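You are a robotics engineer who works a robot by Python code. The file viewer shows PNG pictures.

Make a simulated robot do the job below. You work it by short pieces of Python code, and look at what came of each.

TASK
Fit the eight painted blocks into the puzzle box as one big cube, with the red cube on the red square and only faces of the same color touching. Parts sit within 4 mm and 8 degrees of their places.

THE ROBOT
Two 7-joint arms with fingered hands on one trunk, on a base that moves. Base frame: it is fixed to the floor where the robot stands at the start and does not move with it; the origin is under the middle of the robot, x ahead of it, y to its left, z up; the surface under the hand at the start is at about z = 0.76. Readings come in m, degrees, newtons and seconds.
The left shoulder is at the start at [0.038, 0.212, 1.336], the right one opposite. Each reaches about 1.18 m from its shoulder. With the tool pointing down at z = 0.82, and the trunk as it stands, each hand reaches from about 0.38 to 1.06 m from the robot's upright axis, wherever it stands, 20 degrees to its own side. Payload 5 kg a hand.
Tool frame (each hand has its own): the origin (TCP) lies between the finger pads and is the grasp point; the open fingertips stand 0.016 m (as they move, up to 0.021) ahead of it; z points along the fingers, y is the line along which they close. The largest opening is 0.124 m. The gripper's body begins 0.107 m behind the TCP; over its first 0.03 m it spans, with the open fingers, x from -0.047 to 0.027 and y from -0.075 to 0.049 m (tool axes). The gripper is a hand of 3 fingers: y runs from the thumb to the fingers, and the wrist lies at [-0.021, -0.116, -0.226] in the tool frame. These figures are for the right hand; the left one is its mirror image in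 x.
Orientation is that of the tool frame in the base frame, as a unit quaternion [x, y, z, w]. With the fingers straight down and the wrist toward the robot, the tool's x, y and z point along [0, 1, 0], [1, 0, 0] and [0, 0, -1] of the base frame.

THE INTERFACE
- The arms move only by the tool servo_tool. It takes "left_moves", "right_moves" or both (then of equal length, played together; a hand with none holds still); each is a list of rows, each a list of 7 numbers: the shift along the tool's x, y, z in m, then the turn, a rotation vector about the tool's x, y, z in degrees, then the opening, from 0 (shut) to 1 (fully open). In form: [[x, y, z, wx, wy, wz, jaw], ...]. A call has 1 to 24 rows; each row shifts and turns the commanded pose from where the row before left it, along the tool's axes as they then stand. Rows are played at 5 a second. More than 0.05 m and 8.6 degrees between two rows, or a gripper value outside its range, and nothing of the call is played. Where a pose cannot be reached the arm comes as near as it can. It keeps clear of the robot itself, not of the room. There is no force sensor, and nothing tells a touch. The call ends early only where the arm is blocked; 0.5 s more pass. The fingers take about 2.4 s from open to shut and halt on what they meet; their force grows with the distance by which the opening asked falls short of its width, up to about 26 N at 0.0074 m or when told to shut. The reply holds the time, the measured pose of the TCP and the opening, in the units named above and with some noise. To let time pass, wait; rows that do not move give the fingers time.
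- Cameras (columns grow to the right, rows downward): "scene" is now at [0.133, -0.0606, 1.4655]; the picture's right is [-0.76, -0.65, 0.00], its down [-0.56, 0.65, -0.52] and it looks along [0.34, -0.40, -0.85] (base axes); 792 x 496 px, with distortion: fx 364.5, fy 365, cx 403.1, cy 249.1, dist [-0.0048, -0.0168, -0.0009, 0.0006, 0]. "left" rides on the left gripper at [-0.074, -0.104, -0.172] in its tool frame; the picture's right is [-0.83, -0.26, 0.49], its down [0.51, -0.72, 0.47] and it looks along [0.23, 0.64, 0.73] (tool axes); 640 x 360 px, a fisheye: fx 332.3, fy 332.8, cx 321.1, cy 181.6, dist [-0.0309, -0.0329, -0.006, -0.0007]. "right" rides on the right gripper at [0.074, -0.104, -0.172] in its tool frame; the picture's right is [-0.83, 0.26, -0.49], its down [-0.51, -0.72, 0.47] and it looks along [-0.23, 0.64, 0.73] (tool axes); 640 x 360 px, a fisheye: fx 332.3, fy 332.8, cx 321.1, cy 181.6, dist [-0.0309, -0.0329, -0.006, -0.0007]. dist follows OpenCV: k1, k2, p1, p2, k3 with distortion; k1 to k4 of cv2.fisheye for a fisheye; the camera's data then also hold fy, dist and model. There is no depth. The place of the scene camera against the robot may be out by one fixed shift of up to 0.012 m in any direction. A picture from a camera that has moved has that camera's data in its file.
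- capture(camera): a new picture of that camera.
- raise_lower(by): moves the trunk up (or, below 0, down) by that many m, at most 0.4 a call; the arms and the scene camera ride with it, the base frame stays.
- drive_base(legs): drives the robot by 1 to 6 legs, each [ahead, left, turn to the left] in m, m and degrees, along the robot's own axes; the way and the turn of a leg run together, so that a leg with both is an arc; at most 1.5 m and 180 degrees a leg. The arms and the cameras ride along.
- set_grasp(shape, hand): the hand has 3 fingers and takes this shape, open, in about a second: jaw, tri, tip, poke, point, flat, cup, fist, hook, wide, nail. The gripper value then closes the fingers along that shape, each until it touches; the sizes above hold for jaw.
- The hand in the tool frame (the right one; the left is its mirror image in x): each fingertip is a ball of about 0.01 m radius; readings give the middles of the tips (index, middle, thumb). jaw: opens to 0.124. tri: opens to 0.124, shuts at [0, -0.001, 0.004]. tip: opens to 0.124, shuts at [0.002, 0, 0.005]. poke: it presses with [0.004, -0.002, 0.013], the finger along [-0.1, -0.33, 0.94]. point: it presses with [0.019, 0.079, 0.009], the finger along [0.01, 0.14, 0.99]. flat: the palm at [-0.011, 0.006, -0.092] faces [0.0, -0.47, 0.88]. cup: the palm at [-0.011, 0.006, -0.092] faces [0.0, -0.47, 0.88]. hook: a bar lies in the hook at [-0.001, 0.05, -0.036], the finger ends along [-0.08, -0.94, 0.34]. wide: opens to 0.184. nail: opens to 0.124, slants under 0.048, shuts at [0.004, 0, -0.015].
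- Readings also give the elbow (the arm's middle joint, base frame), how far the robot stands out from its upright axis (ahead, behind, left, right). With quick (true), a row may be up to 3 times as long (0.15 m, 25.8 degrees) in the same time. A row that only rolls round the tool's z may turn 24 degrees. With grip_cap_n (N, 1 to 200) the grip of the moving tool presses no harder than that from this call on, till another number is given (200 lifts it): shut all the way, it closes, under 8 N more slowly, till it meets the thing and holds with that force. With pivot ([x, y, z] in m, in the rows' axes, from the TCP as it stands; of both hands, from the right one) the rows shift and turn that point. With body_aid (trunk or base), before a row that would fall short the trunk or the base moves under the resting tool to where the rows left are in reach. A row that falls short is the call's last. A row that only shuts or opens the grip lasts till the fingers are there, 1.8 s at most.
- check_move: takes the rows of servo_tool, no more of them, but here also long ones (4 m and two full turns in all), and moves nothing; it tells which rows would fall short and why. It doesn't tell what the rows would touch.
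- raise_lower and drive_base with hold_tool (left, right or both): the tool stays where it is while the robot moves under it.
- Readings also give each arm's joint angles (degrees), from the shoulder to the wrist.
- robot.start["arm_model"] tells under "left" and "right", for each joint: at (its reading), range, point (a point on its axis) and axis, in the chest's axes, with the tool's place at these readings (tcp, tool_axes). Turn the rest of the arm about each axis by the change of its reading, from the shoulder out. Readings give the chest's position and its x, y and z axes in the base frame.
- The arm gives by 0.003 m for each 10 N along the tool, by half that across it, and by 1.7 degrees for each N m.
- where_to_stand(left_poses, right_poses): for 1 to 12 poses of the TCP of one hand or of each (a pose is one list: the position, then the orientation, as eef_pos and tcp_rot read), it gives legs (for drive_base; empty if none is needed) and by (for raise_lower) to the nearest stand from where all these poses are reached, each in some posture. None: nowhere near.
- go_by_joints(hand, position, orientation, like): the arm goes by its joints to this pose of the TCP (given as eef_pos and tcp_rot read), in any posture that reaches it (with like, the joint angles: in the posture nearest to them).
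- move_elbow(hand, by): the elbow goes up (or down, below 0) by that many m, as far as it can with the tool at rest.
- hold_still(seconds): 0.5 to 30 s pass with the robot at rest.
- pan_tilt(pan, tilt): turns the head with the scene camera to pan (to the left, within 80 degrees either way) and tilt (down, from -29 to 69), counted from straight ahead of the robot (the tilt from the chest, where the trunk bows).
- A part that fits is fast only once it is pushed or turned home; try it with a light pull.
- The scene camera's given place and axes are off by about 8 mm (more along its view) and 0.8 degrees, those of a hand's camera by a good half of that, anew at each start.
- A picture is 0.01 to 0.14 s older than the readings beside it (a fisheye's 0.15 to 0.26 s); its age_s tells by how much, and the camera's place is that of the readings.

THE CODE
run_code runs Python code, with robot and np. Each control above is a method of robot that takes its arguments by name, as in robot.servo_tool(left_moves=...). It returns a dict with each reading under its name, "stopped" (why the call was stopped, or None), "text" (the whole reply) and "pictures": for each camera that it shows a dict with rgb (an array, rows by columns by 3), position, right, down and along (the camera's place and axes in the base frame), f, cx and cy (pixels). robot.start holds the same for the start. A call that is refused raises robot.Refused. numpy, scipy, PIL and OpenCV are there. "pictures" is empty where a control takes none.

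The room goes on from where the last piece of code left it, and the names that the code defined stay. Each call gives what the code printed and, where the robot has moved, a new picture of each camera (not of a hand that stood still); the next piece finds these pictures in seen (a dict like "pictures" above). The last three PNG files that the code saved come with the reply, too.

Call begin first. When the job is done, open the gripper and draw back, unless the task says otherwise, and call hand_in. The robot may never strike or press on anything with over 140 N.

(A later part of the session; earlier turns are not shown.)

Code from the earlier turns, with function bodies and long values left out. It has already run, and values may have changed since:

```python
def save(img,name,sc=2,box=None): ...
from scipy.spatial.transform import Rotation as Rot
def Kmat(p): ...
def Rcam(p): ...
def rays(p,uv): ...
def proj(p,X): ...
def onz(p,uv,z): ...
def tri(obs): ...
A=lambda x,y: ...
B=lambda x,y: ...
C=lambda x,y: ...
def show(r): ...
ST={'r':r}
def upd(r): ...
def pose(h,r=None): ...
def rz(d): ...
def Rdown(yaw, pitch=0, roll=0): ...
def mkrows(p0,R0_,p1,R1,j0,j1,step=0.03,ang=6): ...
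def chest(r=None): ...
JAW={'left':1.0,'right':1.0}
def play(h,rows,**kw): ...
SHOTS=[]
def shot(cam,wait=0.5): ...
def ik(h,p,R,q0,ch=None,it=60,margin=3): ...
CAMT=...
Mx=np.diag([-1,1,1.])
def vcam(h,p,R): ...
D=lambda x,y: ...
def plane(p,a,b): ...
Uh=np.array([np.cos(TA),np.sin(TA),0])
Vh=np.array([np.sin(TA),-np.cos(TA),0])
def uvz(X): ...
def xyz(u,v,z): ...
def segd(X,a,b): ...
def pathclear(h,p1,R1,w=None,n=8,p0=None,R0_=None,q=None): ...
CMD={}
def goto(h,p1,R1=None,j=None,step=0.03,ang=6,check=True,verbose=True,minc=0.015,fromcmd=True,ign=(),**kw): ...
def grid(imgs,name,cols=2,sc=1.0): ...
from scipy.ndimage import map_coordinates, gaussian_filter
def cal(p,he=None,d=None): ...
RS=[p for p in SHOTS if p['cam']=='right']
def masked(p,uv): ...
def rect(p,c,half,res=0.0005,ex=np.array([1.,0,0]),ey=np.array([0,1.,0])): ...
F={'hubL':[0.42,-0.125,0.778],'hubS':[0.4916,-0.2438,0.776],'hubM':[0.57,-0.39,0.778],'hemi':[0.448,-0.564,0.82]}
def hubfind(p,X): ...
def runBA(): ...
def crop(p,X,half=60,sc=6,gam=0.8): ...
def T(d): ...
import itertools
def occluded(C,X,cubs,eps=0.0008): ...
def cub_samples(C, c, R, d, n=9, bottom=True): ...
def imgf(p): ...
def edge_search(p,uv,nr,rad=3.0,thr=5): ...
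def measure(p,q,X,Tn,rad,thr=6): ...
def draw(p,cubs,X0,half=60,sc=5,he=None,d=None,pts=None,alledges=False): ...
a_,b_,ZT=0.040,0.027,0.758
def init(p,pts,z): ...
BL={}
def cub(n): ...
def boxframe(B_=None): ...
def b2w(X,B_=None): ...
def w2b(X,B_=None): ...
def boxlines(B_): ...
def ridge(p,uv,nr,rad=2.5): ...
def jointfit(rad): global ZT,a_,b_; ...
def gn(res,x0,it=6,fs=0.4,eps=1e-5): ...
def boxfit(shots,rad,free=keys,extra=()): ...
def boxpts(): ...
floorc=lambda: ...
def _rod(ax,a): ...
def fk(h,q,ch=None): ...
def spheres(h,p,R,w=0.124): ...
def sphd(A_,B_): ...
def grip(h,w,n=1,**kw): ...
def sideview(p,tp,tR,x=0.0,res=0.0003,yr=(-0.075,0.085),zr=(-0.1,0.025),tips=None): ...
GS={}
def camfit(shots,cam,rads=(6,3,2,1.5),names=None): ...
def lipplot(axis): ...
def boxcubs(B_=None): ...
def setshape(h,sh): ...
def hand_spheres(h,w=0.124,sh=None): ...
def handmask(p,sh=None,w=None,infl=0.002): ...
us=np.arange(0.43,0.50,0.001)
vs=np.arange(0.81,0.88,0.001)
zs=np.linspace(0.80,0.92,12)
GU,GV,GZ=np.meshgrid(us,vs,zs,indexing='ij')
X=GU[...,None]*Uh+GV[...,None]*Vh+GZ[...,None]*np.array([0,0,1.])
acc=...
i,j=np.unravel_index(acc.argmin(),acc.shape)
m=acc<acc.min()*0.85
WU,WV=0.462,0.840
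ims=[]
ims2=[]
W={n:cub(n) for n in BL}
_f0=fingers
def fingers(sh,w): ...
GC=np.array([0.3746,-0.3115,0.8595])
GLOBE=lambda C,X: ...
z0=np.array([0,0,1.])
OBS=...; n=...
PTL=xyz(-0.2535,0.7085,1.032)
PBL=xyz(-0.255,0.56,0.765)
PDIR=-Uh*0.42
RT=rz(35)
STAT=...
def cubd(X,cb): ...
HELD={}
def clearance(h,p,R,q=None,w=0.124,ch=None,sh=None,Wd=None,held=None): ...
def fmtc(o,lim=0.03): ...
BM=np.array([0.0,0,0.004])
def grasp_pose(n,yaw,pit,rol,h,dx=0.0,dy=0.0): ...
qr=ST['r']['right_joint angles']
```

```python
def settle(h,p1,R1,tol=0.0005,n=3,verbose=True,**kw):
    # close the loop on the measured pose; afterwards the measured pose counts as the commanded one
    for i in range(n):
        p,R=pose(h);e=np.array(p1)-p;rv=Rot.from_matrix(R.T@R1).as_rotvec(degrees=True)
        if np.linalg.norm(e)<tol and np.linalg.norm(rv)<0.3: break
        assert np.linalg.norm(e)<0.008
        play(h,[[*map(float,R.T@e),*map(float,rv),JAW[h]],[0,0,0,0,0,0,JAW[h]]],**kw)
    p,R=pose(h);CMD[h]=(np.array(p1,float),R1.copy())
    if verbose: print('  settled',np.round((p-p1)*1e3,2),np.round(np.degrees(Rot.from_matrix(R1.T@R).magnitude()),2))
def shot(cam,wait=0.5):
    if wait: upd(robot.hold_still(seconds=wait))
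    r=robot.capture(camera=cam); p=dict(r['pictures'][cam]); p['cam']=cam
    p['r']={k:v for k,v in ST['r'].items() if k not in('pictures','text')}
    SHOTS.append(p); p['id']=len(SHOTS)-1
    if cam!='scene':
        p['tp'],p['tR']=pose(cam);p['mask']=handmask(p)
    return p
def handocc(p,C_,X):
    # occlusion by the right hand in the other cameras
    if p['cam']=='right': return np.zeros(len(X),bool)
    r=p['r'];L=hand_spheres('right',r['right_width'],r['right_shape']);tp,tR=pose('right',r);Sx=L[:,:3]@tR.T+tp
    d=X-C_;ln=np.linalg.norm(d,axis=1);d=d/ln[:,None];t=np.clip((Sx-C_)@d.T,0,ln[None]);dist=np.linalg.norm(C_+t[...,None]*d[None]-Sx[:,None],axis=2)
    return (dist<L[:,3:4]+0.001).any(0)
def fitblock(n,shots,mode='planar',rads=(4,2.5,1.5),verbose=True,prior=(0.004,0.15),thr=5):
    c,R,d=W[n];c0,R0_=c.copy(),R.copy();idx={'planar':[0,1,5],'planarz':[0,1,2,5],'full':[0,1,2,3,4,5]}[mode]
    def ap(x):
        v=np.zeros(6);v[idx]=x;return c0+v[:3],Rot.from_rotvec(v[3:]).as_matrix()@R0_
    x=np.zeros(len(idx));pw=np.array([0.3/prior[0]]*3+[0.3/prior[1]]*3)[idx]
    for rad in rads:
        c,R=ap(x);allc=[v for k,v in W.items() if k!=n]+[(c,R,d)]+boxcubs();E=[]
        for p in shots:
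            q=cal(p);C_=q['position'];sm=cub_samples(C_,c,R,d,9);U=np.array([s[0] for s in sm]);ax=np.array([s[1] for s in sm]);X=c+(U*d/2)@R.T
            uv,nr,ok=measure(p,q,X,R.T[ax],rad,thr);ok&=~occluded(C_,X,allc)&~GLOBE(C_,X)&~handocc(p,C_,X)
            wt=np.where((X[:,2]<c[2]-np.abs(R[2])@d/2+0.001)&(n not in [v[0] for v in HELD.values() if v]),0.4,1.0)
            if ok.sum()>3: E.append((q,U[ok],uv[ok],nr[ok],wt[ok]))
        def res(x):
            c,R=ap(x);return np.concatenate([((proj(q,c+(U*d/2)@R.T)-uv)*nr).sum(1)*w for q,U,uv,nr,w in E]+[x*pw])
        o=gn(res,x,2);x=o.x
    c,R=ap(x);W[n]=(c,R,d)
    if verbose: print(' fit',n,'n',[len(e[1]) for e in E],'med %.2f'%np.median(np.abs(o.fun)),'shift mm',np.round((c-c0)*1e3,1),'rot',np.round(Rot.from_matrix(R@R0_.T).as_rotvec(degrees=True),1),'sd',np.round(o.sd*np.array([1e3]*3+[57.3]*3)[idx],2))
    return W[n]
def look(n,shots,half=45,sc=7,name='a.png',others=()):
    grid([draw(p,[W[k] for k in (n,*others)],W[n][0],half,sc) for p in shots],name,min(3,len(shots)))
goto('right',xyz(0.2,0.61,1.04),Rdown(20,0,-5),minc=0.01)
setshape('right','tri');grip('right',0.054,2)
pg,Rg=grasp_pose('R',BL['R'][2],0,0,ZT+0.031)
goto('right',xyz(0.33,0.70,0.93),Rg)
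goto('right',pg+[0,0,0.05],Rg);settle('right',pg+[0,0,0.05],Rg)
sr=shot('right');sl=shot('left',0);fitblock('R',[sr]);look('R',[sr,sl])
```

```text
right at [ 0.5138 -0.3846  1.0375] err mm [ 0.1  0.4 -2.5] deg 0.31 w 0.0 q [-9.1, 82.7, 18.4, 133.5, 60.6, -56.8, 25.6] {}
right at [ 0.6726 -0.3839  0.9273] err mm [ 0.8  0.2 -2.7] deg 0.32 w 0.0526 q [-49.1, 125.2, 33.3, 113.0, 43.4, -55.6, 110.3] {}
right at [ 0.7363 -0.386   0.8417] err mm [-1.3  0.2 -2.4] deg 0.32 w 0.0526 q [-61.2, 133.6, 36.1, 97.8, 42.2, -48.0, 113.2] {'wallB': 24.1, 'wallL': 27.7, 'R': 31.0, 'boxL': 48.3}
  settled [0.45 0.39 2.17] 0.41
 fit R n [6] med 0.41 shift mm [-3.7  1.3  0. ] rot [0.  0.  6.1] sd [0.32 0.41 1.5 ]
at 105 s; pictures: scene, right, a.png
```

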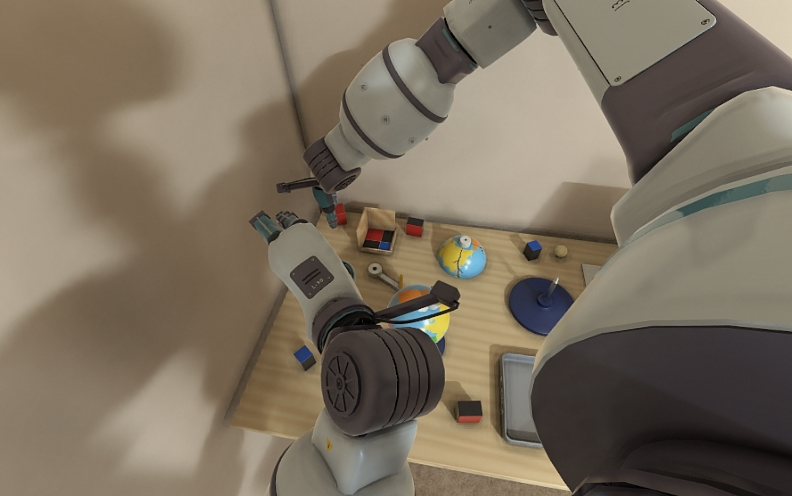

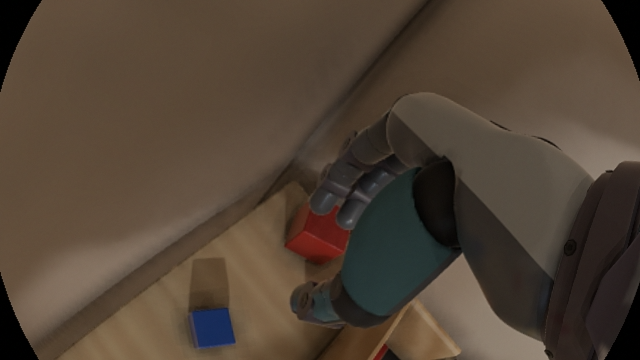

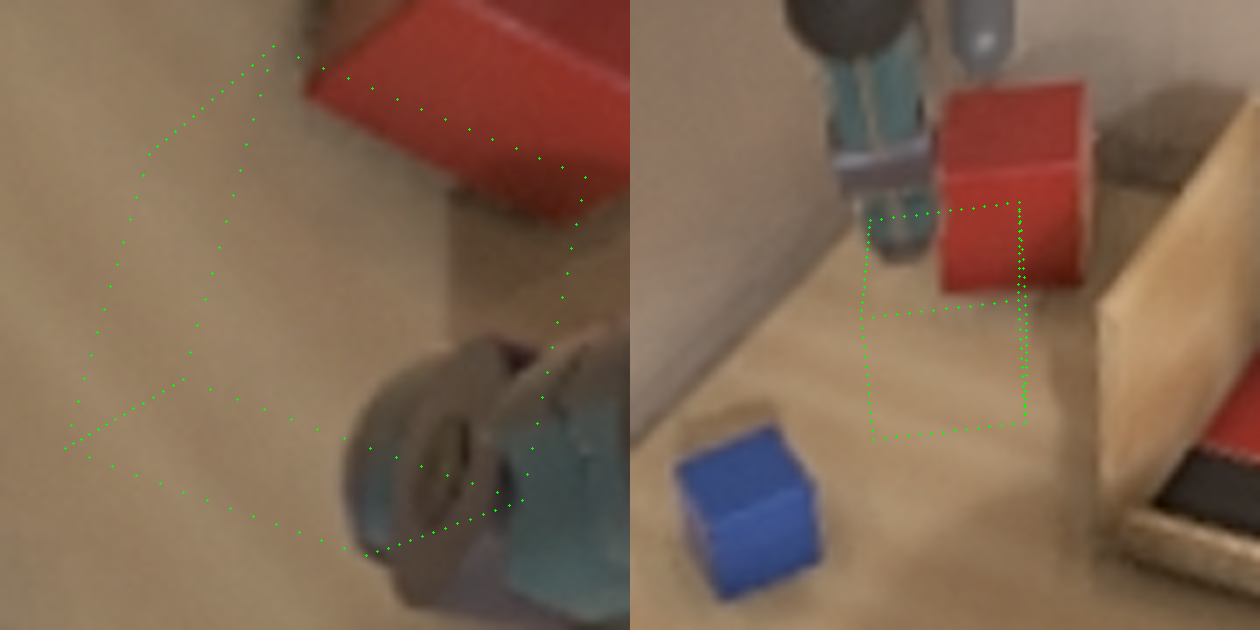

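```python
W['R']=cub('R')
prev=GS['poke',1][0]
ims=[draw(p,[W['R'],W['B'],W['Pa']]+boxcubs(),W['R'][0],90,4) for p in(prev,sl,GS['poke',1][1],sr)]
grid(ims,'a.png',2)
print(prev['position'],sl['position'],prev['tp'],sl['tp']);print(ST['r']['text'])
```

```text
[ 0.279  -0.2272  1.1668] [ 0.279  -0.2272  1.1668] [ 0.4693 -0.1878  1.0751] [ 0.4689 -0.1886  1.0741]
clock: 104.7
left_eef_pos: [0.4689, -0.1886, 1.0741]
left_tcp_rot: [0.657, 0.673, 0.122, 0.318]
left_width: 0.1237
left_shape: jaw
left_fingertips: [[-0.009, 0.0714, 0.0034], [0.0155, 0.0718, 0.0047], [-0.0003, -0.0726, 0.0022]]
left_joint angles: [26.2, -0.5, -62.2, 134.4, -47.2, -85.1, 52.3]
left_elbow: [0.1368, 0.1763, 0.8665]
right_eef_pos: [0.7383, -0.3859, 0.8463]
right_tcp_rot: [0.867, 0.498, 0.001, -0.003]
right_width: 0.0526
right_shape: tri
right_fingertips: [[0.0124, 0.0358, 0.0041], [-0.0115, 0.0366, 0.0054], [0.0003, -0.0381, 0.0042]]
right_joint angles: [-60.8, 133.4, 36.1, 98.0, 42.7, -47.5, 112.5]
right_elbow: [0.3793, -0.5435, 1.3818]
trunk travel left (down, up): [-0.52, 0.043]
robot x, y, heading: [-0.0004, -0.0017, -0.2]
stands out: [0.808, 0.26, 0.288, 0.642]
chest position: [0.0205, -0.0009, 1.34]
chest axes: [[0.959, 0.0, -0.2834], [0.0, 1.0, 0.0], [0.2834, 0.0, 0.959]]
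head pan, tilt: [-44.9, 50.1]
at 105 s; pictures: a.png
```

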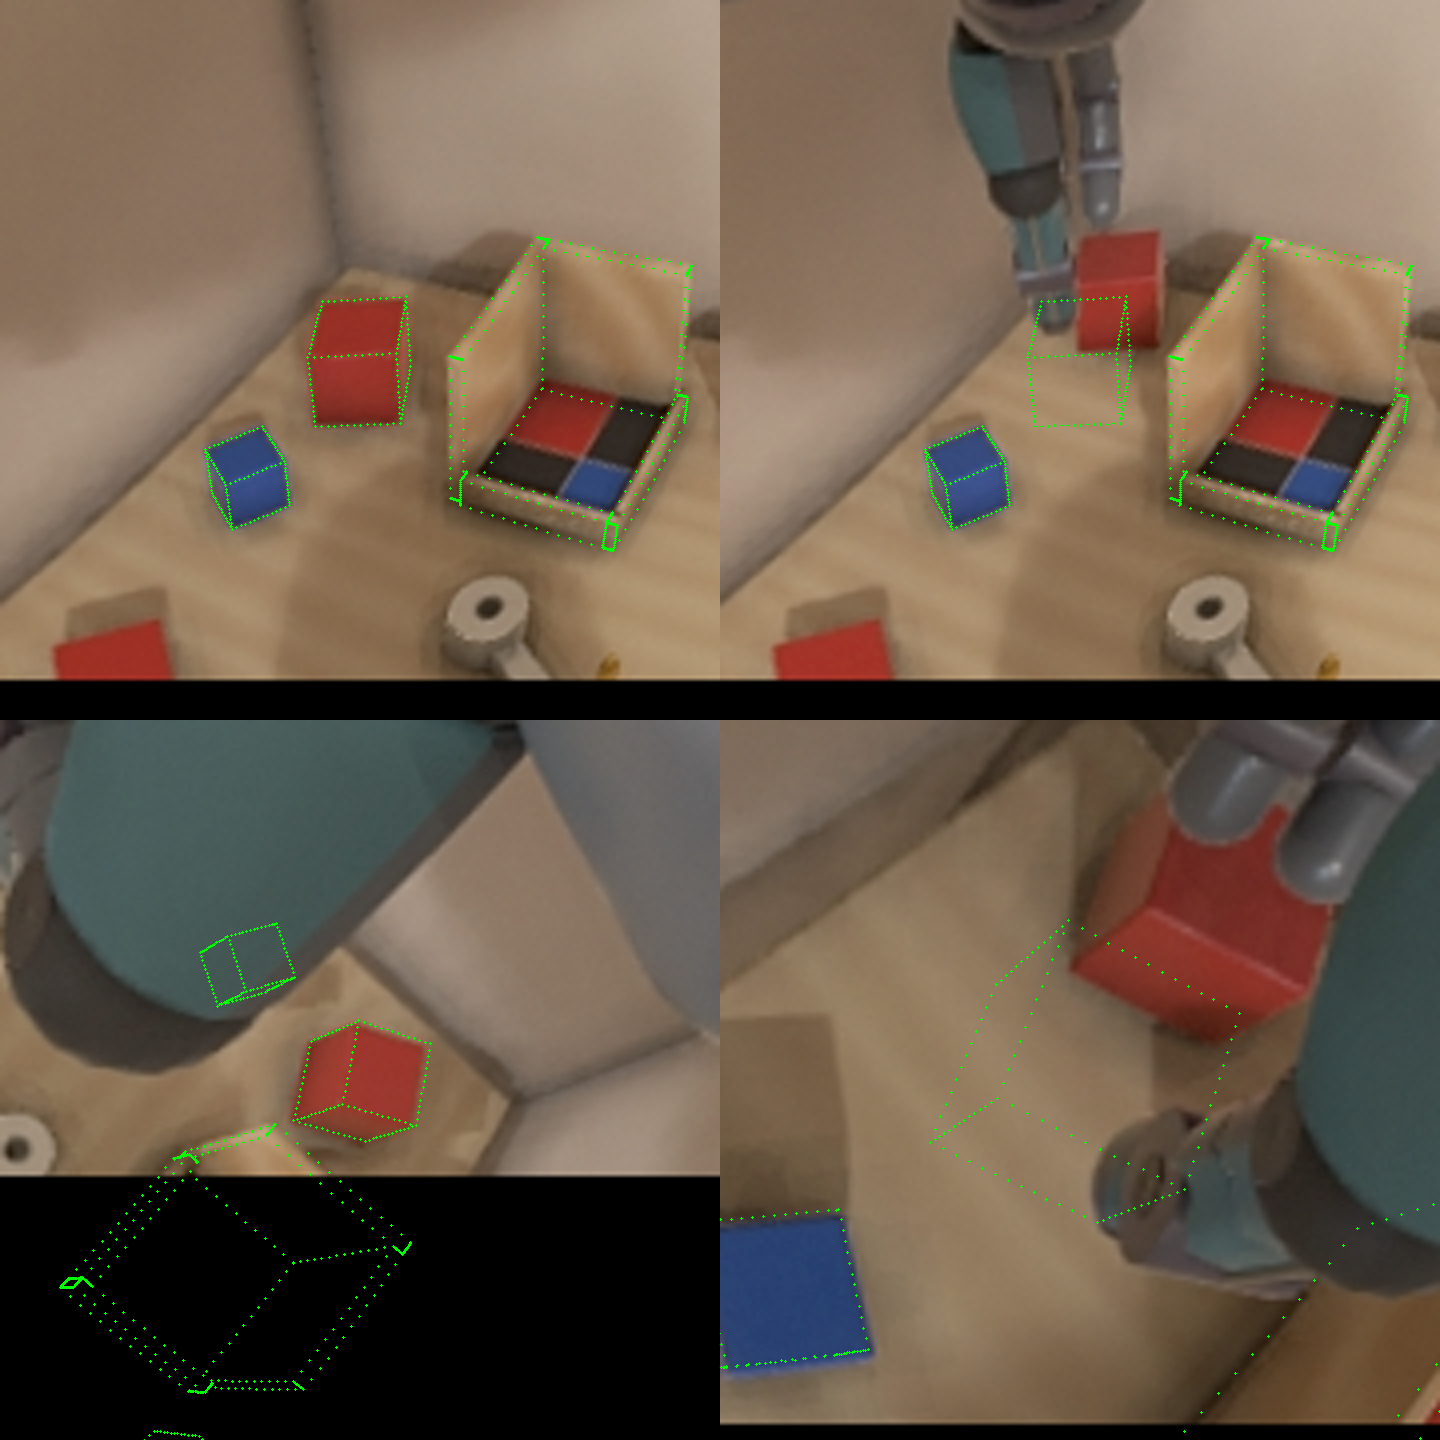

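```python
o_=crop(sr,W['R'][0],90,4)[1];print(o_)
P=lambda x,y:(o_[0]+(x-720+.5)/4-.5,o_[1]+(y-720+.5)/4-.5)
Xb=onz(cal(sr),[P(1071,968),P(1220,1043)],ZT);Xt=onz(cal(sr),[P(1148,907),P(1308,990)],ZT+a_);print(Xb,Xt)
e=Xt[1]-Xt[0];e/=np.linalg.norm(e);nn=np.array([-e[1],e[0],0]);c=Xt.mean(0)+nn*a_/2;c[2]=ZT+a_/2
old=cub('R');W['R']=(c,rz(np.degrees(np.arctan2(nn[1],nn[0]))),old[2])
fitblock('R',[sr,sl]);print(W['R'][0],uvz(W['R'][0]),'moved',(W['R'][0]-old[0])@old[1],'yaw',np.degrees(np.arctan2(W['R'][1][1,0],W['R'][1][0,0])))
sr2=shot('right',1.0);fitblock('R',[sr2],'full');look('R',[sr,sr2,sl])
```

```text
(197, 184, 4)
[[ 0.7693 -0.3982  0.7591]
 [ 0.7494 -0.4343  0.7591]] [[ 0.7687 -0.3976  0.8002]
 [ 0.7493 -0.4329  0.8002]]
 fit R n [62, 38] med 0.33 shift mm [ 0.  -0.3  0. ] rot [0.  0.  0.4] sd [0.09 0.13 0.27]
[ 0.777  -0.4254  0.7796] [0.3925 0.7942 0.7796] moved [ 0.0538 -0.0141  0.    ] yaw -28.378451283176002
 fit R n [62] med 0.13 shift mm [-1.1  1.7  2.7] rot [ 0.2  0.6 -0.4] sd [0.3  0.49 0.81 0.48 0.35 0.26]
at 106 s; pictures: scene, a.png
```

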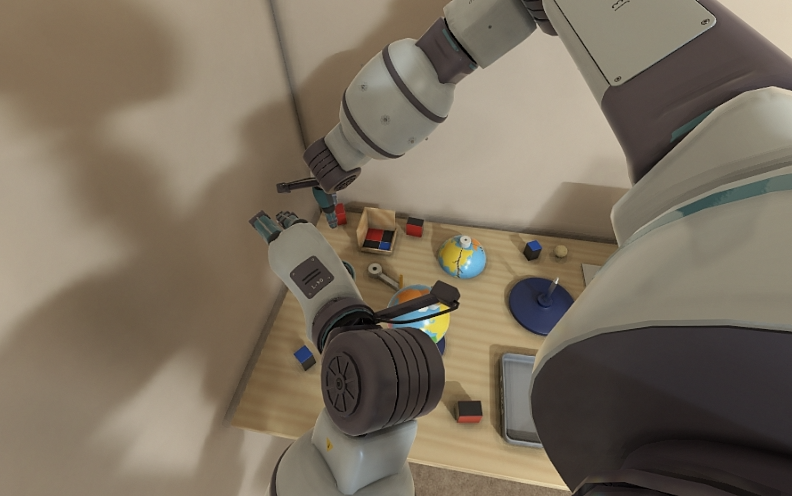

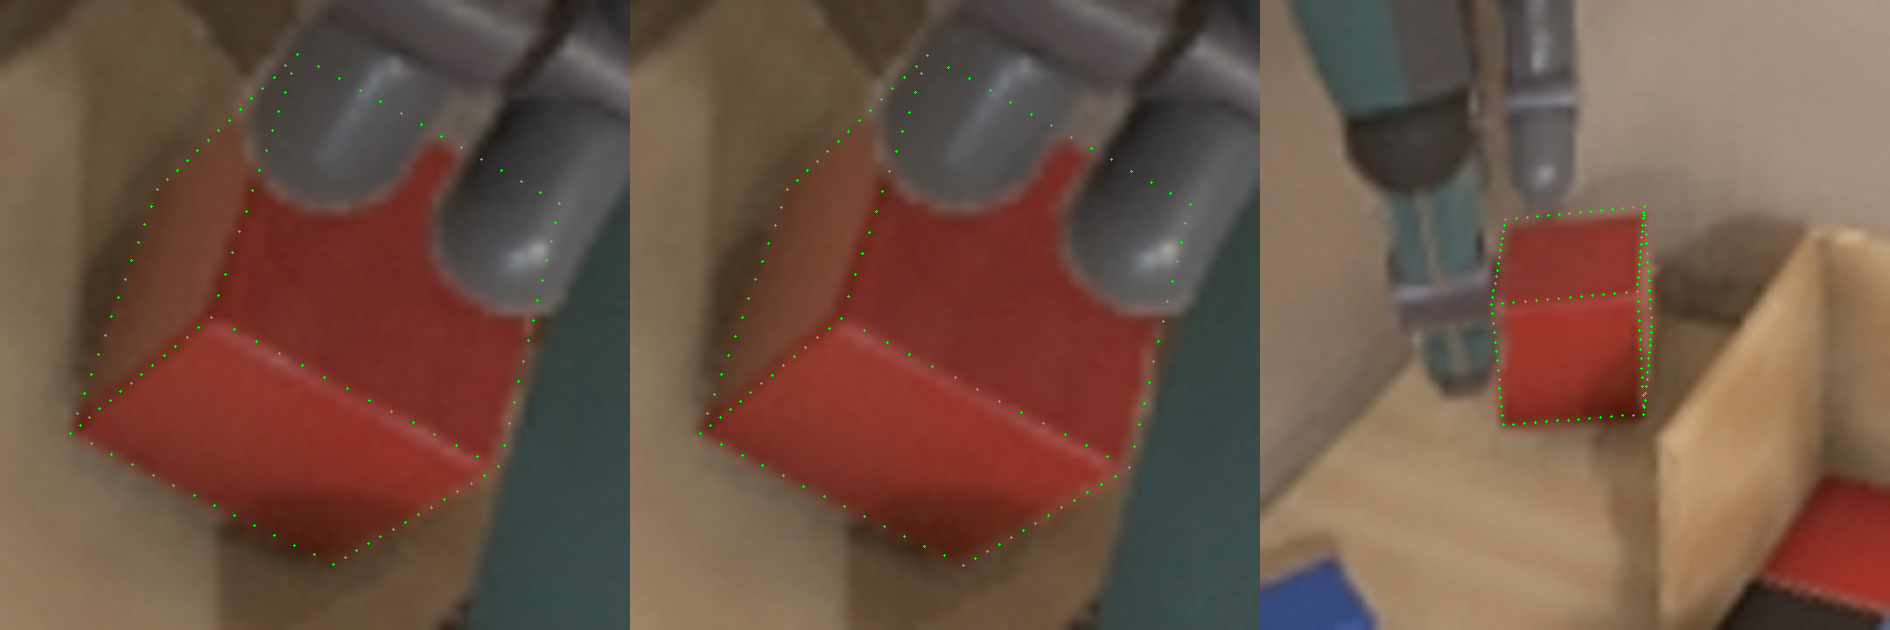

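```python
for p in SHOTS:
    if p['cam']=='scene':continue
    t=p['tR'].T@(p['position']-p['tp']);Rr=p['tR'].T@Rcam(p)
    if p['id']<17 or p['id']>44: print(p['id'],p['cam'],np.round(t*1e3,2),np.round(Rot.from_matrix(Rr@CAMT[p['cam']][1].T).as_rotvec(degrees=True),2),p['age_s'])
W['R']=(W['R'][0]*[1,1,0]+z0*(ZT+a_/2),rz(-28.4),W['R'][2])
keep=W['B'];fitblock('B',[sr2],'planarz');W['B']=keep
p,R=pose('right');print(p,fk('right',ST['r']['right_joint angles'])[0])
for i in range(4):
    r=upd(robot.hold_still(seconds=0.5));print(r['right_eef_pos'],r['right_tcp_rot'],r['left_eef_pos'],r['chest position'])
```

```text
0 right [  72.56 -103.26 -172.15] [ 0.03  0.12 -0.24] 0.175
1 right [  74.47 -103.96 -171.66] [-0.  0. -0.] 0.191
2 right [  74.71 -103.56 -171.67] [-0.15  0.22 -0.12] 0.193
3 right [  75.37 -103.73 -172.49] [-0.04  0.07 -0.2 ] 0.177
4 right [  74.04 -102.57 -170.64] [0.03 0.23 0.2 ] 0.179
5 right [  73.66 -103.47 -172.77] [-0.09  0.16 -0.19] 0.164
6 right [  73.61 -102.5  -171.41] [-0.22  0.2  -0.07] 0.182
7 right [  74.36 -102.5  -170.21] [-0.08  0.24 -0.03] 0.183
8 right [  75.72 -104.76 -170.46] [-0.19  0.26 -0.14] 0.175
9 right [  75.01 -102.6  -171.01] [-0.01  0.12 -0.13] 0.176
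10 right [  75.52 -104.22 -170.48] [-0.22 -0.01 -0.17] 0.194
11 right [  75.51 -103.54 -172.03] [-0.03  0.15 -0.08] 0.162
12 right [  73.22 -103.67 -172.09] [-0.12  0.28 -0.1 ] 0.181
13 right [  73.15 -104.47 -171.59] [-0.16  0.01 -0.13] 0.166
14 left [ -74.87 -103.94 -172.57] [0.03 0.02 0.1 ] 0.23
15 left [ -74.52 -104.04 -172.64] [ 0.11 -0.07  0.06] 0.249
16 left [ -74.42 -104.03 -172.67] [ 0.11 -0.06  0.06] 0.244
45 right [  74.28 -103.29 -171.09] [-0.07  0.15 -0.06] 0.187
46 left [ -74.52 -104.04 -172.64] [ 0.11 -0.06  0.06] 0.234
47 right [  74.28 -103.29 -171.09] [-0.08  0.16 -0.06] 0.165
48 left [ -74.42 -104.03 -172.67] [ 0.11 -0.06  0.06] 0.245
49 right [  74.28 -103.29 -171.09] [-0.07  0.15 -0.06] 0.176
50 right [  75.09 -104.6  -171.21] [-0.14  0.05 -0.21] 0.179
51 left [ -74.24 -103.33 -173.08] [-0.    0.03  0.02] 0.248
52 right [  75.14 -104.51 -171.21] [-0.14  0.05 -0.21] 0.18
 fit B n [45] med 0.11 shift mm [-2.1  0.9  6.4] rot [0.  0.  0.7] sd [0.18 0.23 1.12 0.53]
[ 0.7383 -0.3859  0.8463] [ 0.7382 -0.3863  0.8452]
[0.7383, -0.3859, 0.8462] [0.867, 0.498, 0.001, -0.003] [0.4689, -0.1886, 1.0741] [0.0205, -0.0009, 1.34]
[0.7383, -0.3859, 0.8463] [0.867, 0.498, 0.001, -0.003] [0.4689, -0.1886, 1.0741] [0.0205, -0.0009, 1.34]
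[0.7383, -0.3859, 0.8463] [0.867, 0.498, 0.001, -0.003] [0.4689, -0.1886, 1.0741] [0.0205, -0.0009, 1.34]
[0.7383, -0.3859, 0.8463] [0.867, 0.498, 0.001, -0.003] [0.4689, -0.1886, 1.0741] [0.0205, -0.0009, 1.34]
at 108 s; pictures: scene
```

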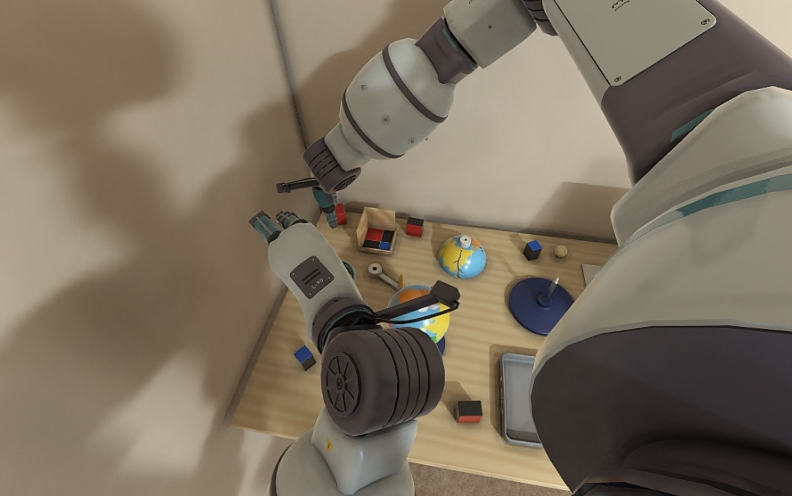

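```python
seenp=[];Ts=[];Rs=[]
for p in SHOTS:
    if p['cam']!='right' or any(np.linalg.norm(p['position']-s_)<0.003 for s_ in seenp): continue
    seenp.append(p['position']);Ts.append(p['tR'].T@(p['position']-p['tp']));Rs.append(p['tR'].T@Rcam(p))
Tm=np.mean(Ts,0)*0.6+0.4*np.array([0.0744,-0.1039,-0.1722]);Rm=Rot.from_matrix(np.array(Rs)).mean().as_matrix();print(len(Ts),Tm,Rm)
CAMT['right']=(Tm,Rm);CAMT['left']=(Mx@Tm,Mx@Rm@Mx)
def toolfromcam(p):
    U_,_,Vt=np.linalg.svd(Rcam(p));R=U_@Vt@CAMT[p['cam']][1].T;return p['position']-R@CAMT[p['cam']][0],R
def tpose(h):
    p=dict(robot.capture(camera=h)['pictures'][h]);p['cam']=h;return toolfromcam(p)
def shot(cam,wait=0.5):
    if wait: upd(robot.hold_still(seconds=wait))
    r=robot.capture(camera=cam); p=dict(r['pictures'][cam]); p['cam']=cam
    p['r']={k:v for k,v in ST['r'].items() if k not in('pictures','text')}
    SHOTS.append(p); p['id']=len(SHOTS)-1
    if cam!='scene':
        p['tp'],p['tR']=toolfromcam(p);p['mask']=handmask(p)
    return p
def settle(h,p1,R1,tol=0.0004,n=3,verbose=True,**kw):
    log=[]
    for i in range(n+1):
        p,R=tpose(h);e=np.array(p1)-p;rv=Rot.from_matrix(R.T@R1).as_rotvec(degrees=True);log.append((np.round(-e*1e3,2).tolist(),round(float(np.linalg.norm(rv)),2)))
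        if (np.linalg.norm(e)<tol and np.linalg.norm(rv)<0.25) or i==n: break
        assert np.linalg.norm(e)<0.008
        play(h,[[*map(float,R.T@e),*map(float,rv),JAW[h]],[0,0,0,0,0,0,JAW[h]]],**kw)
    CMD[h]=(np.array(p1,float),R1.copy())
    if verbose: print('  settle',log)
def yawof(n): return np.degrees(np.arctan2(W[n][1][1,0],W[n][1][0,0]))
qr=ST['r']['right_joint angles']
for pit,rol in((0,-25),(0,-30),(0,-35),(0,-40)):
    p,R=grasp_pose('R',yawof('R')+90,pit,rol,ZT+0.028);q,e=ik('right',p,R,qr);print(pit,rol,np.round(q),round(e,4),fmtc(clearance('right',p,R,q,0.052,sh='tip')))
goto('right',xyz(0.33,0.70,0.93));settle('right',*CMD['right'])
sr=shot('right');fitblock('R',[sr])
```

```text
16 [ 0.0744 -0.1037 -0.1717] [[-0.8305 -0.5068 -0.2313]
 [ 0.2617 -0.7215  0.641 ]
 [-0.4918  0.4718  0.7318]]
0 -25 [-61. 144.  10.  82. -91. -22. 169.] 0.0055 {'wallB': -9.2, 'R': 5.4, 'table': 18.1, 'boxL': 18.3, 'wallL': 22.8, 'boxF': 23.8}
0 -30 [-63. 137.  20.  83. -86. -16. 152.] 0.0001 {'R': 5.4, 'wallB': 7.4, 'boxL': 14.4, 'table': 18.1, 'boxF': 20.0, 'wallL': 23.6}
0 -35 [-63. 137.  19.  86. -69. -20. 133.] 0.0 {'R': 5.4, 'boxL': 10.4, 'boxF': 16.3, 'table': 18.0, 'wallB': 22.4, 'wallL': 24.1}
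0 -40 [-63. 138.  17.  87. -59. -26. 121.] 0.0 {'R': 5.4, 'boxL': 6.7, 'boxF': 13.5, 'table': 17.9, 'wallB': 22.4, 'wallL': 24.5}
right at [ 0.6721 -0.385   0.932 ] err mm [ 0.3 -0.9  2. ] deg 0.36 w 0.0526 q [-48.3, 125.0, 33.2, 113.3, 44.1, -55.7, 109.4] {}
  settle [([1.26, -1.22, 1.34], 0.2), ([-2.1, -0.49, 0.71], 0.27), ([0.98, 2.75, 0.54], 0.27), ([-0.09, -0.08, -0.23], 0.36)]
 fit R n [44] med 0.21 shift mm [ 0.6 -1.2  0. ] rot [ 0.   0.  -1.3] sd [0.14 0.15 0.6 ]
at 111 s; pictures: scene, right
```

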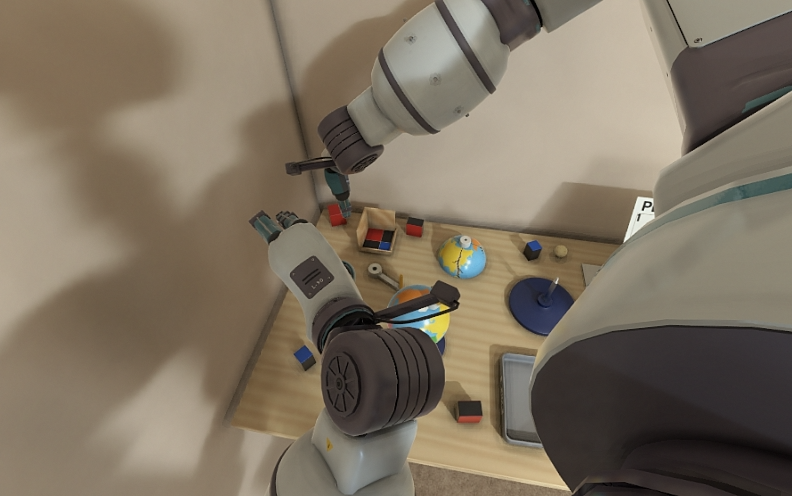

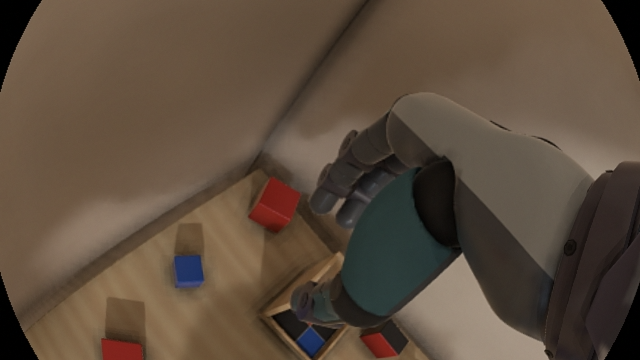

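```python
p0_,R0c=tpose('right');cmd=np.zeros(3)
def test(d,nz=1,wait=0):
    global cmd
    r=play('right',[[*map(float,R0c.T@np.array(d)/1e3),0,0,0,JAW['right']]]+[[0,0,0,0,0,0,JAW['right']]]*nz);cmd=cmd+d
    if wait: r=upd(robot.hold_still(seconds=wait))
    p,R=tpose('right');print(d,'cam err',np.round((p-p0_)*1e3-cmd,2),np.round(Rot.from_matrix(R@R0c.T).as_rotvec(degrees=True),2),'read err',np.round((pose('right')[0]-p0_)*1e3-cmd,2),r['clock'],r['chest position'])
for i in range(3): test([0,0,0])
for i in range(3): test([0,0,1.])
for i in range(3): test([0,0,-1.])
for i in range(2): test([-5.,0,0],3)
for i in range(2): test([5.,0,0],1,1.0)
test([0,0,0],1,1.0)
```

```text
[0, 0, 0] cam err [-0.12  0.01 -0.01] [ 0.  0. -0.] read err [-0.16 -1.3  -0.95] 111.9 [0.0201, 0.0001, 1.3398]
[0, 0, 0] cam err [-0.11  0.01 -0.01] [ 0.  0. -0.] read err [-0.06 -1.3  -0.95] 112.4 [0.0201, 0.0001, 1.3398]
[0, 0, 0] cam err [-0.11  0.01 -0.01] [ 0.  0. -0.] read err [-0.06 -1.3  -0.95] 112.9 [0.0201, 0.0001, 1.3398]
[0, 0, 1.0] cam err [-0.1  -0.29  1.49] [-0.02 -0.05  0.08] read err [-0.66 -0.5  -0.25] 113.5 [0.0201, 0.0001, 1.3399]
[0, 0, 1.0] cam err [-0.2  -0.96 -0.26] [ 0.07  0.01 -0.08] read err [ 0.44 -1.4   1.25] 114.1 [0.0201, 0.0001, 1.3399]
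[0, 0, 1.0] cam err [ 0.04 -0.5  -0.16] [ 0.11 -0.07  0.06] read err [-0.56 -1.3   1.75] 114.7 [0.0201, 0.0001, 1.3399]
[0, 0, -1.0] cam err [ 0.61 -0.1   0.39] [ 0.04 -0.08  0.09] read err [ 0.94 -0.5   0.95] 115.2 [0.0201, 0.0001, 1.3398]
[0, 0, -1.0] cam err [ 1.17  0.37 -1.33] [ 0.05 -0.07  0.03] read err [ 0.54  0.   -0.05] 115.8 [0.0202, 0.0001, 1.3398]
[0, 0, -1.0] cam err [-0.01  0.73 -0.7 ] [ 0.06 -0.03  0.05] read err [-0.66 -0.2  -0.65] 116.4 [0.0201, 0.0001, 1.3398]
[-5.0, 0, 0] cam err [ 0.84 -0.38  0.03] [ 0.04 -0.02 -0.  ] read err [ 1.34 -1.8  -0.55] 117.2 [0.0203, 0.0002, 1.3398]
[-5.0, 0, 0] cam err [ 1.47  0.2  -0.94] [-0.1   0.04 -0.  ] read err [ 0.24  0.1  -1.05] 118.1 [0.0203, 0.0001, 1.3398]
[5.0, 0, 0] cam err [ 0.7  -0.51 -0.69] [0.02 0.05 0.03] read err [-0.06  0.1  -0.15] 119.7 [0.0201, 0.0001, 1.3398]
[5.0, 0, 0] cam err [ 2.89  0.48 -0.29] [-0.01 -0.09  0.01] read err [-0.36 -0.2  -0.25] 121.4 [0.0201, 0.0001, 1.3398]
[0, 0, 0] cam err [ 2.89  0.38 -0.29] [-0.01 -0.09  0.01] read err [-0.36 -0.2  -0.25] 122.8 [0.0201, 0.0001, 1.3398]
at 123 s; pictures: scene
```

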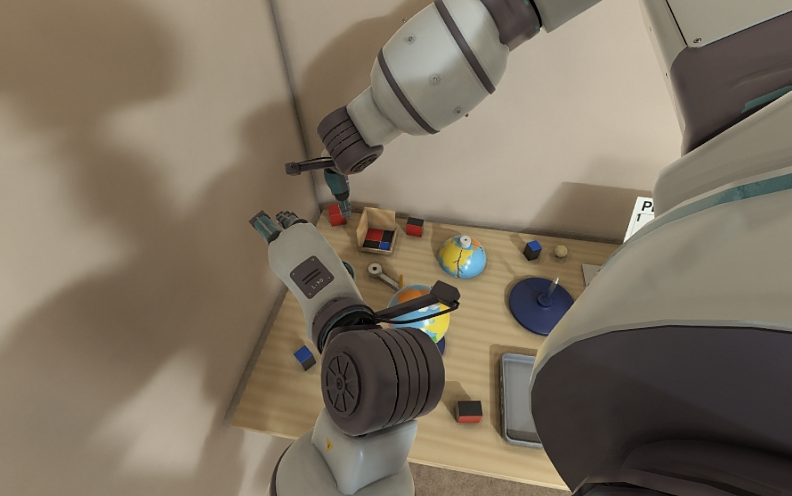

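```python
keep=W['B'];keepR=W['R']
for d in([2.,0,0],[-2.,0,0],[0,2.,0],[0,-2.,0],[2.,0,0],[-2.,0,0]):
    test(d);s_=shot('right');fitblock('B',[s_],verbose=False);fitblock('R',[s_],verbose=False);print('      B',np.round((W['B'][0]-keep[0])*1e3,2),'R',np.round((W['R'][0]-keepR[0])*1e3,2));W['B']=keep;W['R']=keepR
```

```text
[2.0, 0, 0] cam err [-0.07  0.67 -0.54] [0.11 0.01 0.03] read err [ 0.04 -0.1  -0.55] 123.4 [0.0202, 0.0001, 1.3398]
      B [-1.71  0.15  0.  ] R [-0.52  0.38  0.  ]
[-2.0, 0, 0] cam err [1.26 1.55 0.12] [ 0.01 -0.03  0.03] read err [ 0.44 -1.2  -0.25] 124.5 [0.02, 0.0001, 1.3399]
      B [-0.57  1.09  0.  ] R [0.76 1.13 0.  ]
[0, 2.0, 0] cam err [ 1.24 -0.49 -0.26] [ 0.   -0.04  0.01] read err [ 2.34 -0.3   0.05] 125.6 [0.0202, 0.0002, 1.3398]
      B [-0.57 -0.91  0.  ] R [ 0.63 -0.81  0.  ]
[0, -2.0, 0] cam err [ 0.79  0.36 -0.38] [-0.01  0.    0.09] read err [ 1.44  0.   -0.25] 126.7 [0.0201, 0.0, 1.3398]
      B [-1.   -0.19  0.  ] R [0.44 0.02 0.  ]
[2.0, 0, 0] cam err [-0.25  0.8   0.45] [0.06 0.04 0.04] read err [ 0.04 -1.9  -1.65] 127.8 [0.0202, 0.0001, 1.3398]
      B [-1.68  0.12  0.  ] R [-0.27 -0.06  0.  ]
[-2.0, 0, 0] cam err [ 0.11 -0.38  1.29] [ 0.01 -0.01 -0.  ] read err [ 0.94  0.3  -0.15] 128.8 [0.0201, 0.0, 1.3398]
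      B [-1.82 -1.15  0.  ] R [-0.27 -1.7   0.  ]
at 129 s; pictures: scene
```

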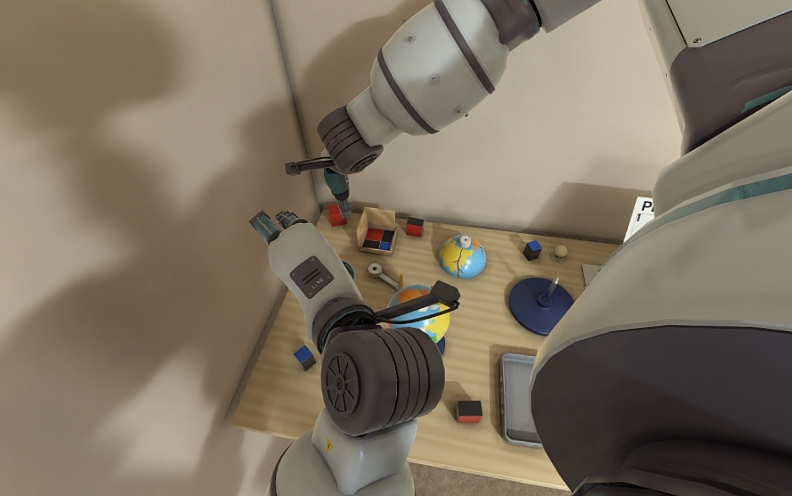

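```python
EST={};KLOG=[]
def meas(h,r):
    p1,R1=pose(h,r)
    pc=dict(robot.capture(camera=h)['pictures'][h]);pc['cam']=h;p2,R2=toolfromcam(pc)
    return (p1+p2)/2,Rot.from_matrix(np.array([R1,R2,R2])).mean().as_matrix()
def kf_init(h):
    p,R=meas(h,ST['r']);EST[h]=dict(p=p,R=R,vp=0.0005**2,vr=0.07**2)
def kf_step(h,rows,r,update=True):
    E=EST[h];p,R=E['p'].copy(),E['R'].copy();L=0;A_=0
    for w in rows:
        p=p+R@np.array(w[:3]);R=R@Rot.from_rotvec(w[3:6],degrees=True).as_matrix();L+=np.linalg.norm(w[:3]);A_+=np.linalg.norm(w[3:6])
    E.update(p=p,R=R)
    if L+A_==0 or not update: return
    E['vp']+=(0.00015**2)*(L/0.1+A_/30)+0.00003**2;E['vr']+=0.015**2*(L/0.1+A_/30)
    pm,Rm_=meas(h,r);e=pm-p;rv=Rot.from_matrix(Rm_@R.T).as_rotvec(degrees=True);KLOG.append((h,e,rv))
    if np.linalg.norm(e)>0.0025 or np.linalg.norm(rv)>0.6: print('  ! off track',np.round(e*1e3,1),np.round(rv,2));return
    k=E['vp']/(E['vp']+0.0005**2);kr=E['vr']/(E['vr']+0.07**2)
    E['p']=p+k*e;E['vp']*=1-k;E['R']=Rot.from_rotvec(rv*kr,degrees=True).as_matrix()@R;E['vr']*=1-kr
def play(h,rows,update=True,**kw):
    for i in range(0,len(rows),24):
        r=upd(robot.servo_tool(**{h+'_moves':rows[i:i+24]},**kw))
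        if r['stopped']: print('STOPPED',r['stopped'],r['text']);kf_init(h);JAW[h]=rows[-1][6];raise RuntimeError('stopped')
        kf_step(h,rows[i:i+24],r,update)
    JAW[h]=rows[-1][6];return r
def est(h): return EST[h]['p'].copy(),EST[h]['R'].copy()
def goto(h,p1,R1=None,j=None,step=0.03,ang=6,check=True,verbose=True,minc=0.012,ign=(),**kw):
    p0,Rc=est(h);p1=np.array(p1,float)
    if R1 is None: R1=Rc
    if j is None: j=JAW[h]
    rows=mkrows(p0,Rc,p1,R1,JAW[h],j,step,ang)
    if check:
        o,q,e=pathclear(h,p1,R1,w=max(ST['r'][h+'_width'],j*0.124),p0=p0,R0_=Rc,n=12)
        bad={k:v for k,v in o.items() if v<minc and k not in ign}
        if bad: raise RuntimeError('clearance %s'%fmtc(o))
        c=robot.check_move(**{h+'_moves':mkrows(p0,Rc,p1,R1,JAW[h],j,max(step,0.03),max(ang,6))[:24]})
        if 'every row is in reach' not in c['text']:
            print('CHECK:',c['text']); raise RuntimeError('would fall short')
    n0=len(KLOG);r=play(h,rows,**kw);p,R=est(h)
    if verbose: print(h,'uvz',uvz(p),'est-err',np.round((p-p1)*1e3,1),'innov',np.round(KLOG[-1][1]*1e3,1) if len(KLOG)>n0 else '', 'w',r[h+'_width'],'q',np.round(r[h+'_joint angles']).astype(int).tolist(),fmtc(clearance(h,p,R,r[h+'_joint angles'],r[h+'_width']),0.02))
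    return r
def setcam(p,tp,tR):
    t,Rc=CAMT[p['cam']];p['tp'],p['tR']=tp,tR;p['position']=tp+tR@t;p['right'],p['down'],p['along']=(tR@Rc).T
def shot(cam,wait=0.5):
    if wait: upd(robot.hold_still(seconds=wait))
    r=robot.capture(camera=cam); p=dict(r['pictures'][cam]); p['cam']=cam
    p['r']={k:v for k,v in ST['r'].items() if k not in('pictures','text')}
    SHOTS.append(p); p['id']=len(SHOTS)-1;p['rpose']=est('right')
    if cam!='scene':
        p['raw']=toolfromcam(p);setcam(p,*est(cam));p['mask']=handmask(p);p['sd']=np.sqrt(EST[cam]['vp'])
    return p
def handocc(p,C_,X):
    if p['cam']=='right': return np.zeros(len(X),bool)
    r=p['r'];L=hand_spheres('right',r['right_width'],r['right_shape']);tp,tR=p.get('rpose') or pose('right',r);Sx=L[:,:3]@tR.T+tp
    d=X-C_;ln=np.linalg.norm(d,axis=1);d=d/ln[:,None];t=np.clip((Sx-C_)@d.T,0,ln[None]);dist=np.linalg.norm(C_+t[...,None]*d[None]-Sx[:,None],axis=2)
    return (dist<L[:,3:4]+0.001).any(0)
def jiggle(h,n=6):
    for i in range(n): play(h,[[0,0,0.001*(-1)**(i+1),0,0,0,JAW[h]]])
kf_init('right');kf_init('left');jiggle('right',10);jiggle('left',10)
print(np.std([k[1] for k in KLOG],0)*1e3,np.std([k[2] for k in KLOG],0))
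NS=[shot('right')];NL=[shot('left',0)]
plan=[(xyz(0.27,0.73,0.89),Rdown(-35,10,5)),(xyz(0.22,0.72,0.88),Rdown(-55,15,10)),(xyz(0.22,0.74,0.875),Rdown(0,5,-10)),(xyz(0.25,0.76,0.89),Rdown(40,10,-25)),(xyz(0.30,0.75,0.90),Rdown(58,0,-35))]
p,R=est('right');q=ST['r']['right_joint angles']
for p1,R1 in plan:
    o,q,e=pathclear('right',p1,R1,p0=p,R0_=R,q=q);p,R=np.array(p1),R1;print(uvz(p1),fmtc(o,0.05),np.round(q),round(e,4),np.round(proj(vcam('right',p,R),[0.6285,-0.454,0.77])))
```

```text
[0.4976 0.5181 0.711 ] [0.0413 0.0242 0.0478]
[0.27 0.73 0.89] {'wallB': 24.7, 'boxF': 32.9, 'boxL': 35.3} [-48. 118.  30. 108.  54. -45. 102.] 0.0002 [[293. 283.]]
[0.22 0.72 0.88] {'wallB': 25.4, 'boxF': 26.2, 'boxL': 35.8} [-49. 110.  31. 112.  54. -52. 118.] 0.0001 [[268. 242.]]
[0.22  0.74  0.875] {'boxF': 23.0, 'wallB': 28.0, 'boxL': 44.1} [-43. 115.  20. 112.  38. -36.  74.] 0.0 [[243. 230.]]
[0.25 0.76 0.89] {'boxF': 26.0, 'boxL': 32.9, 'wallB': 46.1} [-38. 125.  10. 108.  28. -18.  49.] 0.0 [[212. 217.]]
[0.3  0.75 0.9 ] {'boxL': 32.6, 'boxF': 39.6} [-49. 112.  28. 108.   4. -12.  43.] 0.0 [[151. 257.]]
at 138 s; pictures: scene
```

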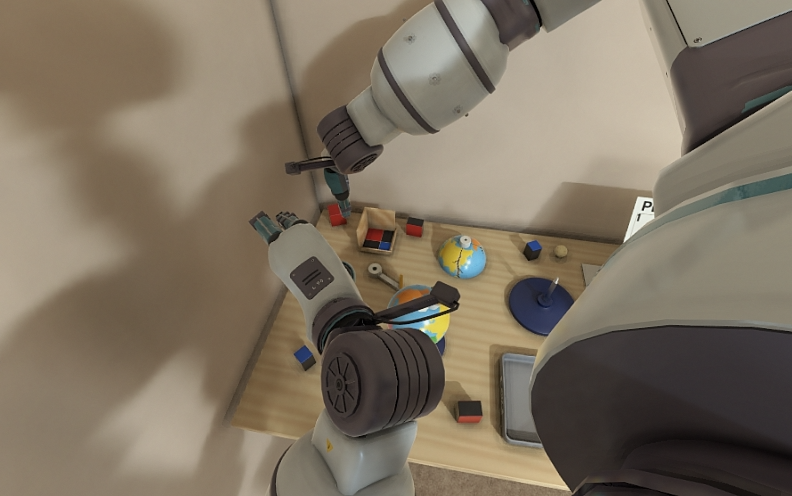

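```python
def elbow(h,by):
    r=upd(robot.move_elbow(hand=h,by=by));print(r['stopped'],r[h+'_joint angles'],uvz(r[h+'_elbow']))
    pm,Rm_=meas(h,r);print(' off',np.round((pm-EST[h]['p'])*1e3,1));EST[h]['vp']+=0.0007**2;EST[h]['vr']+=0.08**2;jiggle(h,6)
print(uvz(ST['r']['right_elbow']))
elbow('right',-0.12)
for p1,R1 in plan:
    goto('right',p1,R1);jiggle('right',4);NS.append(shot('right'))
grid([p['rgb'] for p in NS],'a.png',2,1.2)
```

```text
[-0.0832  0.6654  1.4292]
None [-65.7, 116.5, 56.4, 113.1, 41.1, -63.9, 98.9] [-0.1288  0.6735  1.3507]
 off [-0.7  0.7  1.2]
right uvz [0.2702 0.7301 0.8899] est-err [ 0.2  0.  -0.1] innov [ 0.7  0.2 -0.6] w 0.0526 q [-52, 116, 35, 108, 53, -48, 100] {}
  ! off track [-1.3  2.1 -0.8] [0.05 0.09 0.17]
right uvz [0.22 0.72 0.88] est-err [-0. -0.  0.] innov [-1.3  2.1 -0.8] w 0.0526 q [-50, 110, 32, 112, 54, -52, 118] {}
right uvz [0.2201 0.74   0.8751] est-err [0.  0.1 0.1] innov [0.2 0.3 0.5] w 0.0526 q [-44, 115, 20, 111, 38, -37, 74] {}
right uvz [0.2501 0.76   0.8903] est-err [0.1 0.  0.3] innov [0.4 0.2 1.1] w 0.0526 q [-39, 125, 10, 108, 28, -18, 48] {}
right uvz [0.2999 0.7499 0.9   ] est-err [-0.1  0.   0. ] innov [-0.5  0.   0.2] w 0.0526 q [-50, 112, 28, 108, 5, -12, 42] {}
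at 166 s; pictures: scene, right, a.png
```

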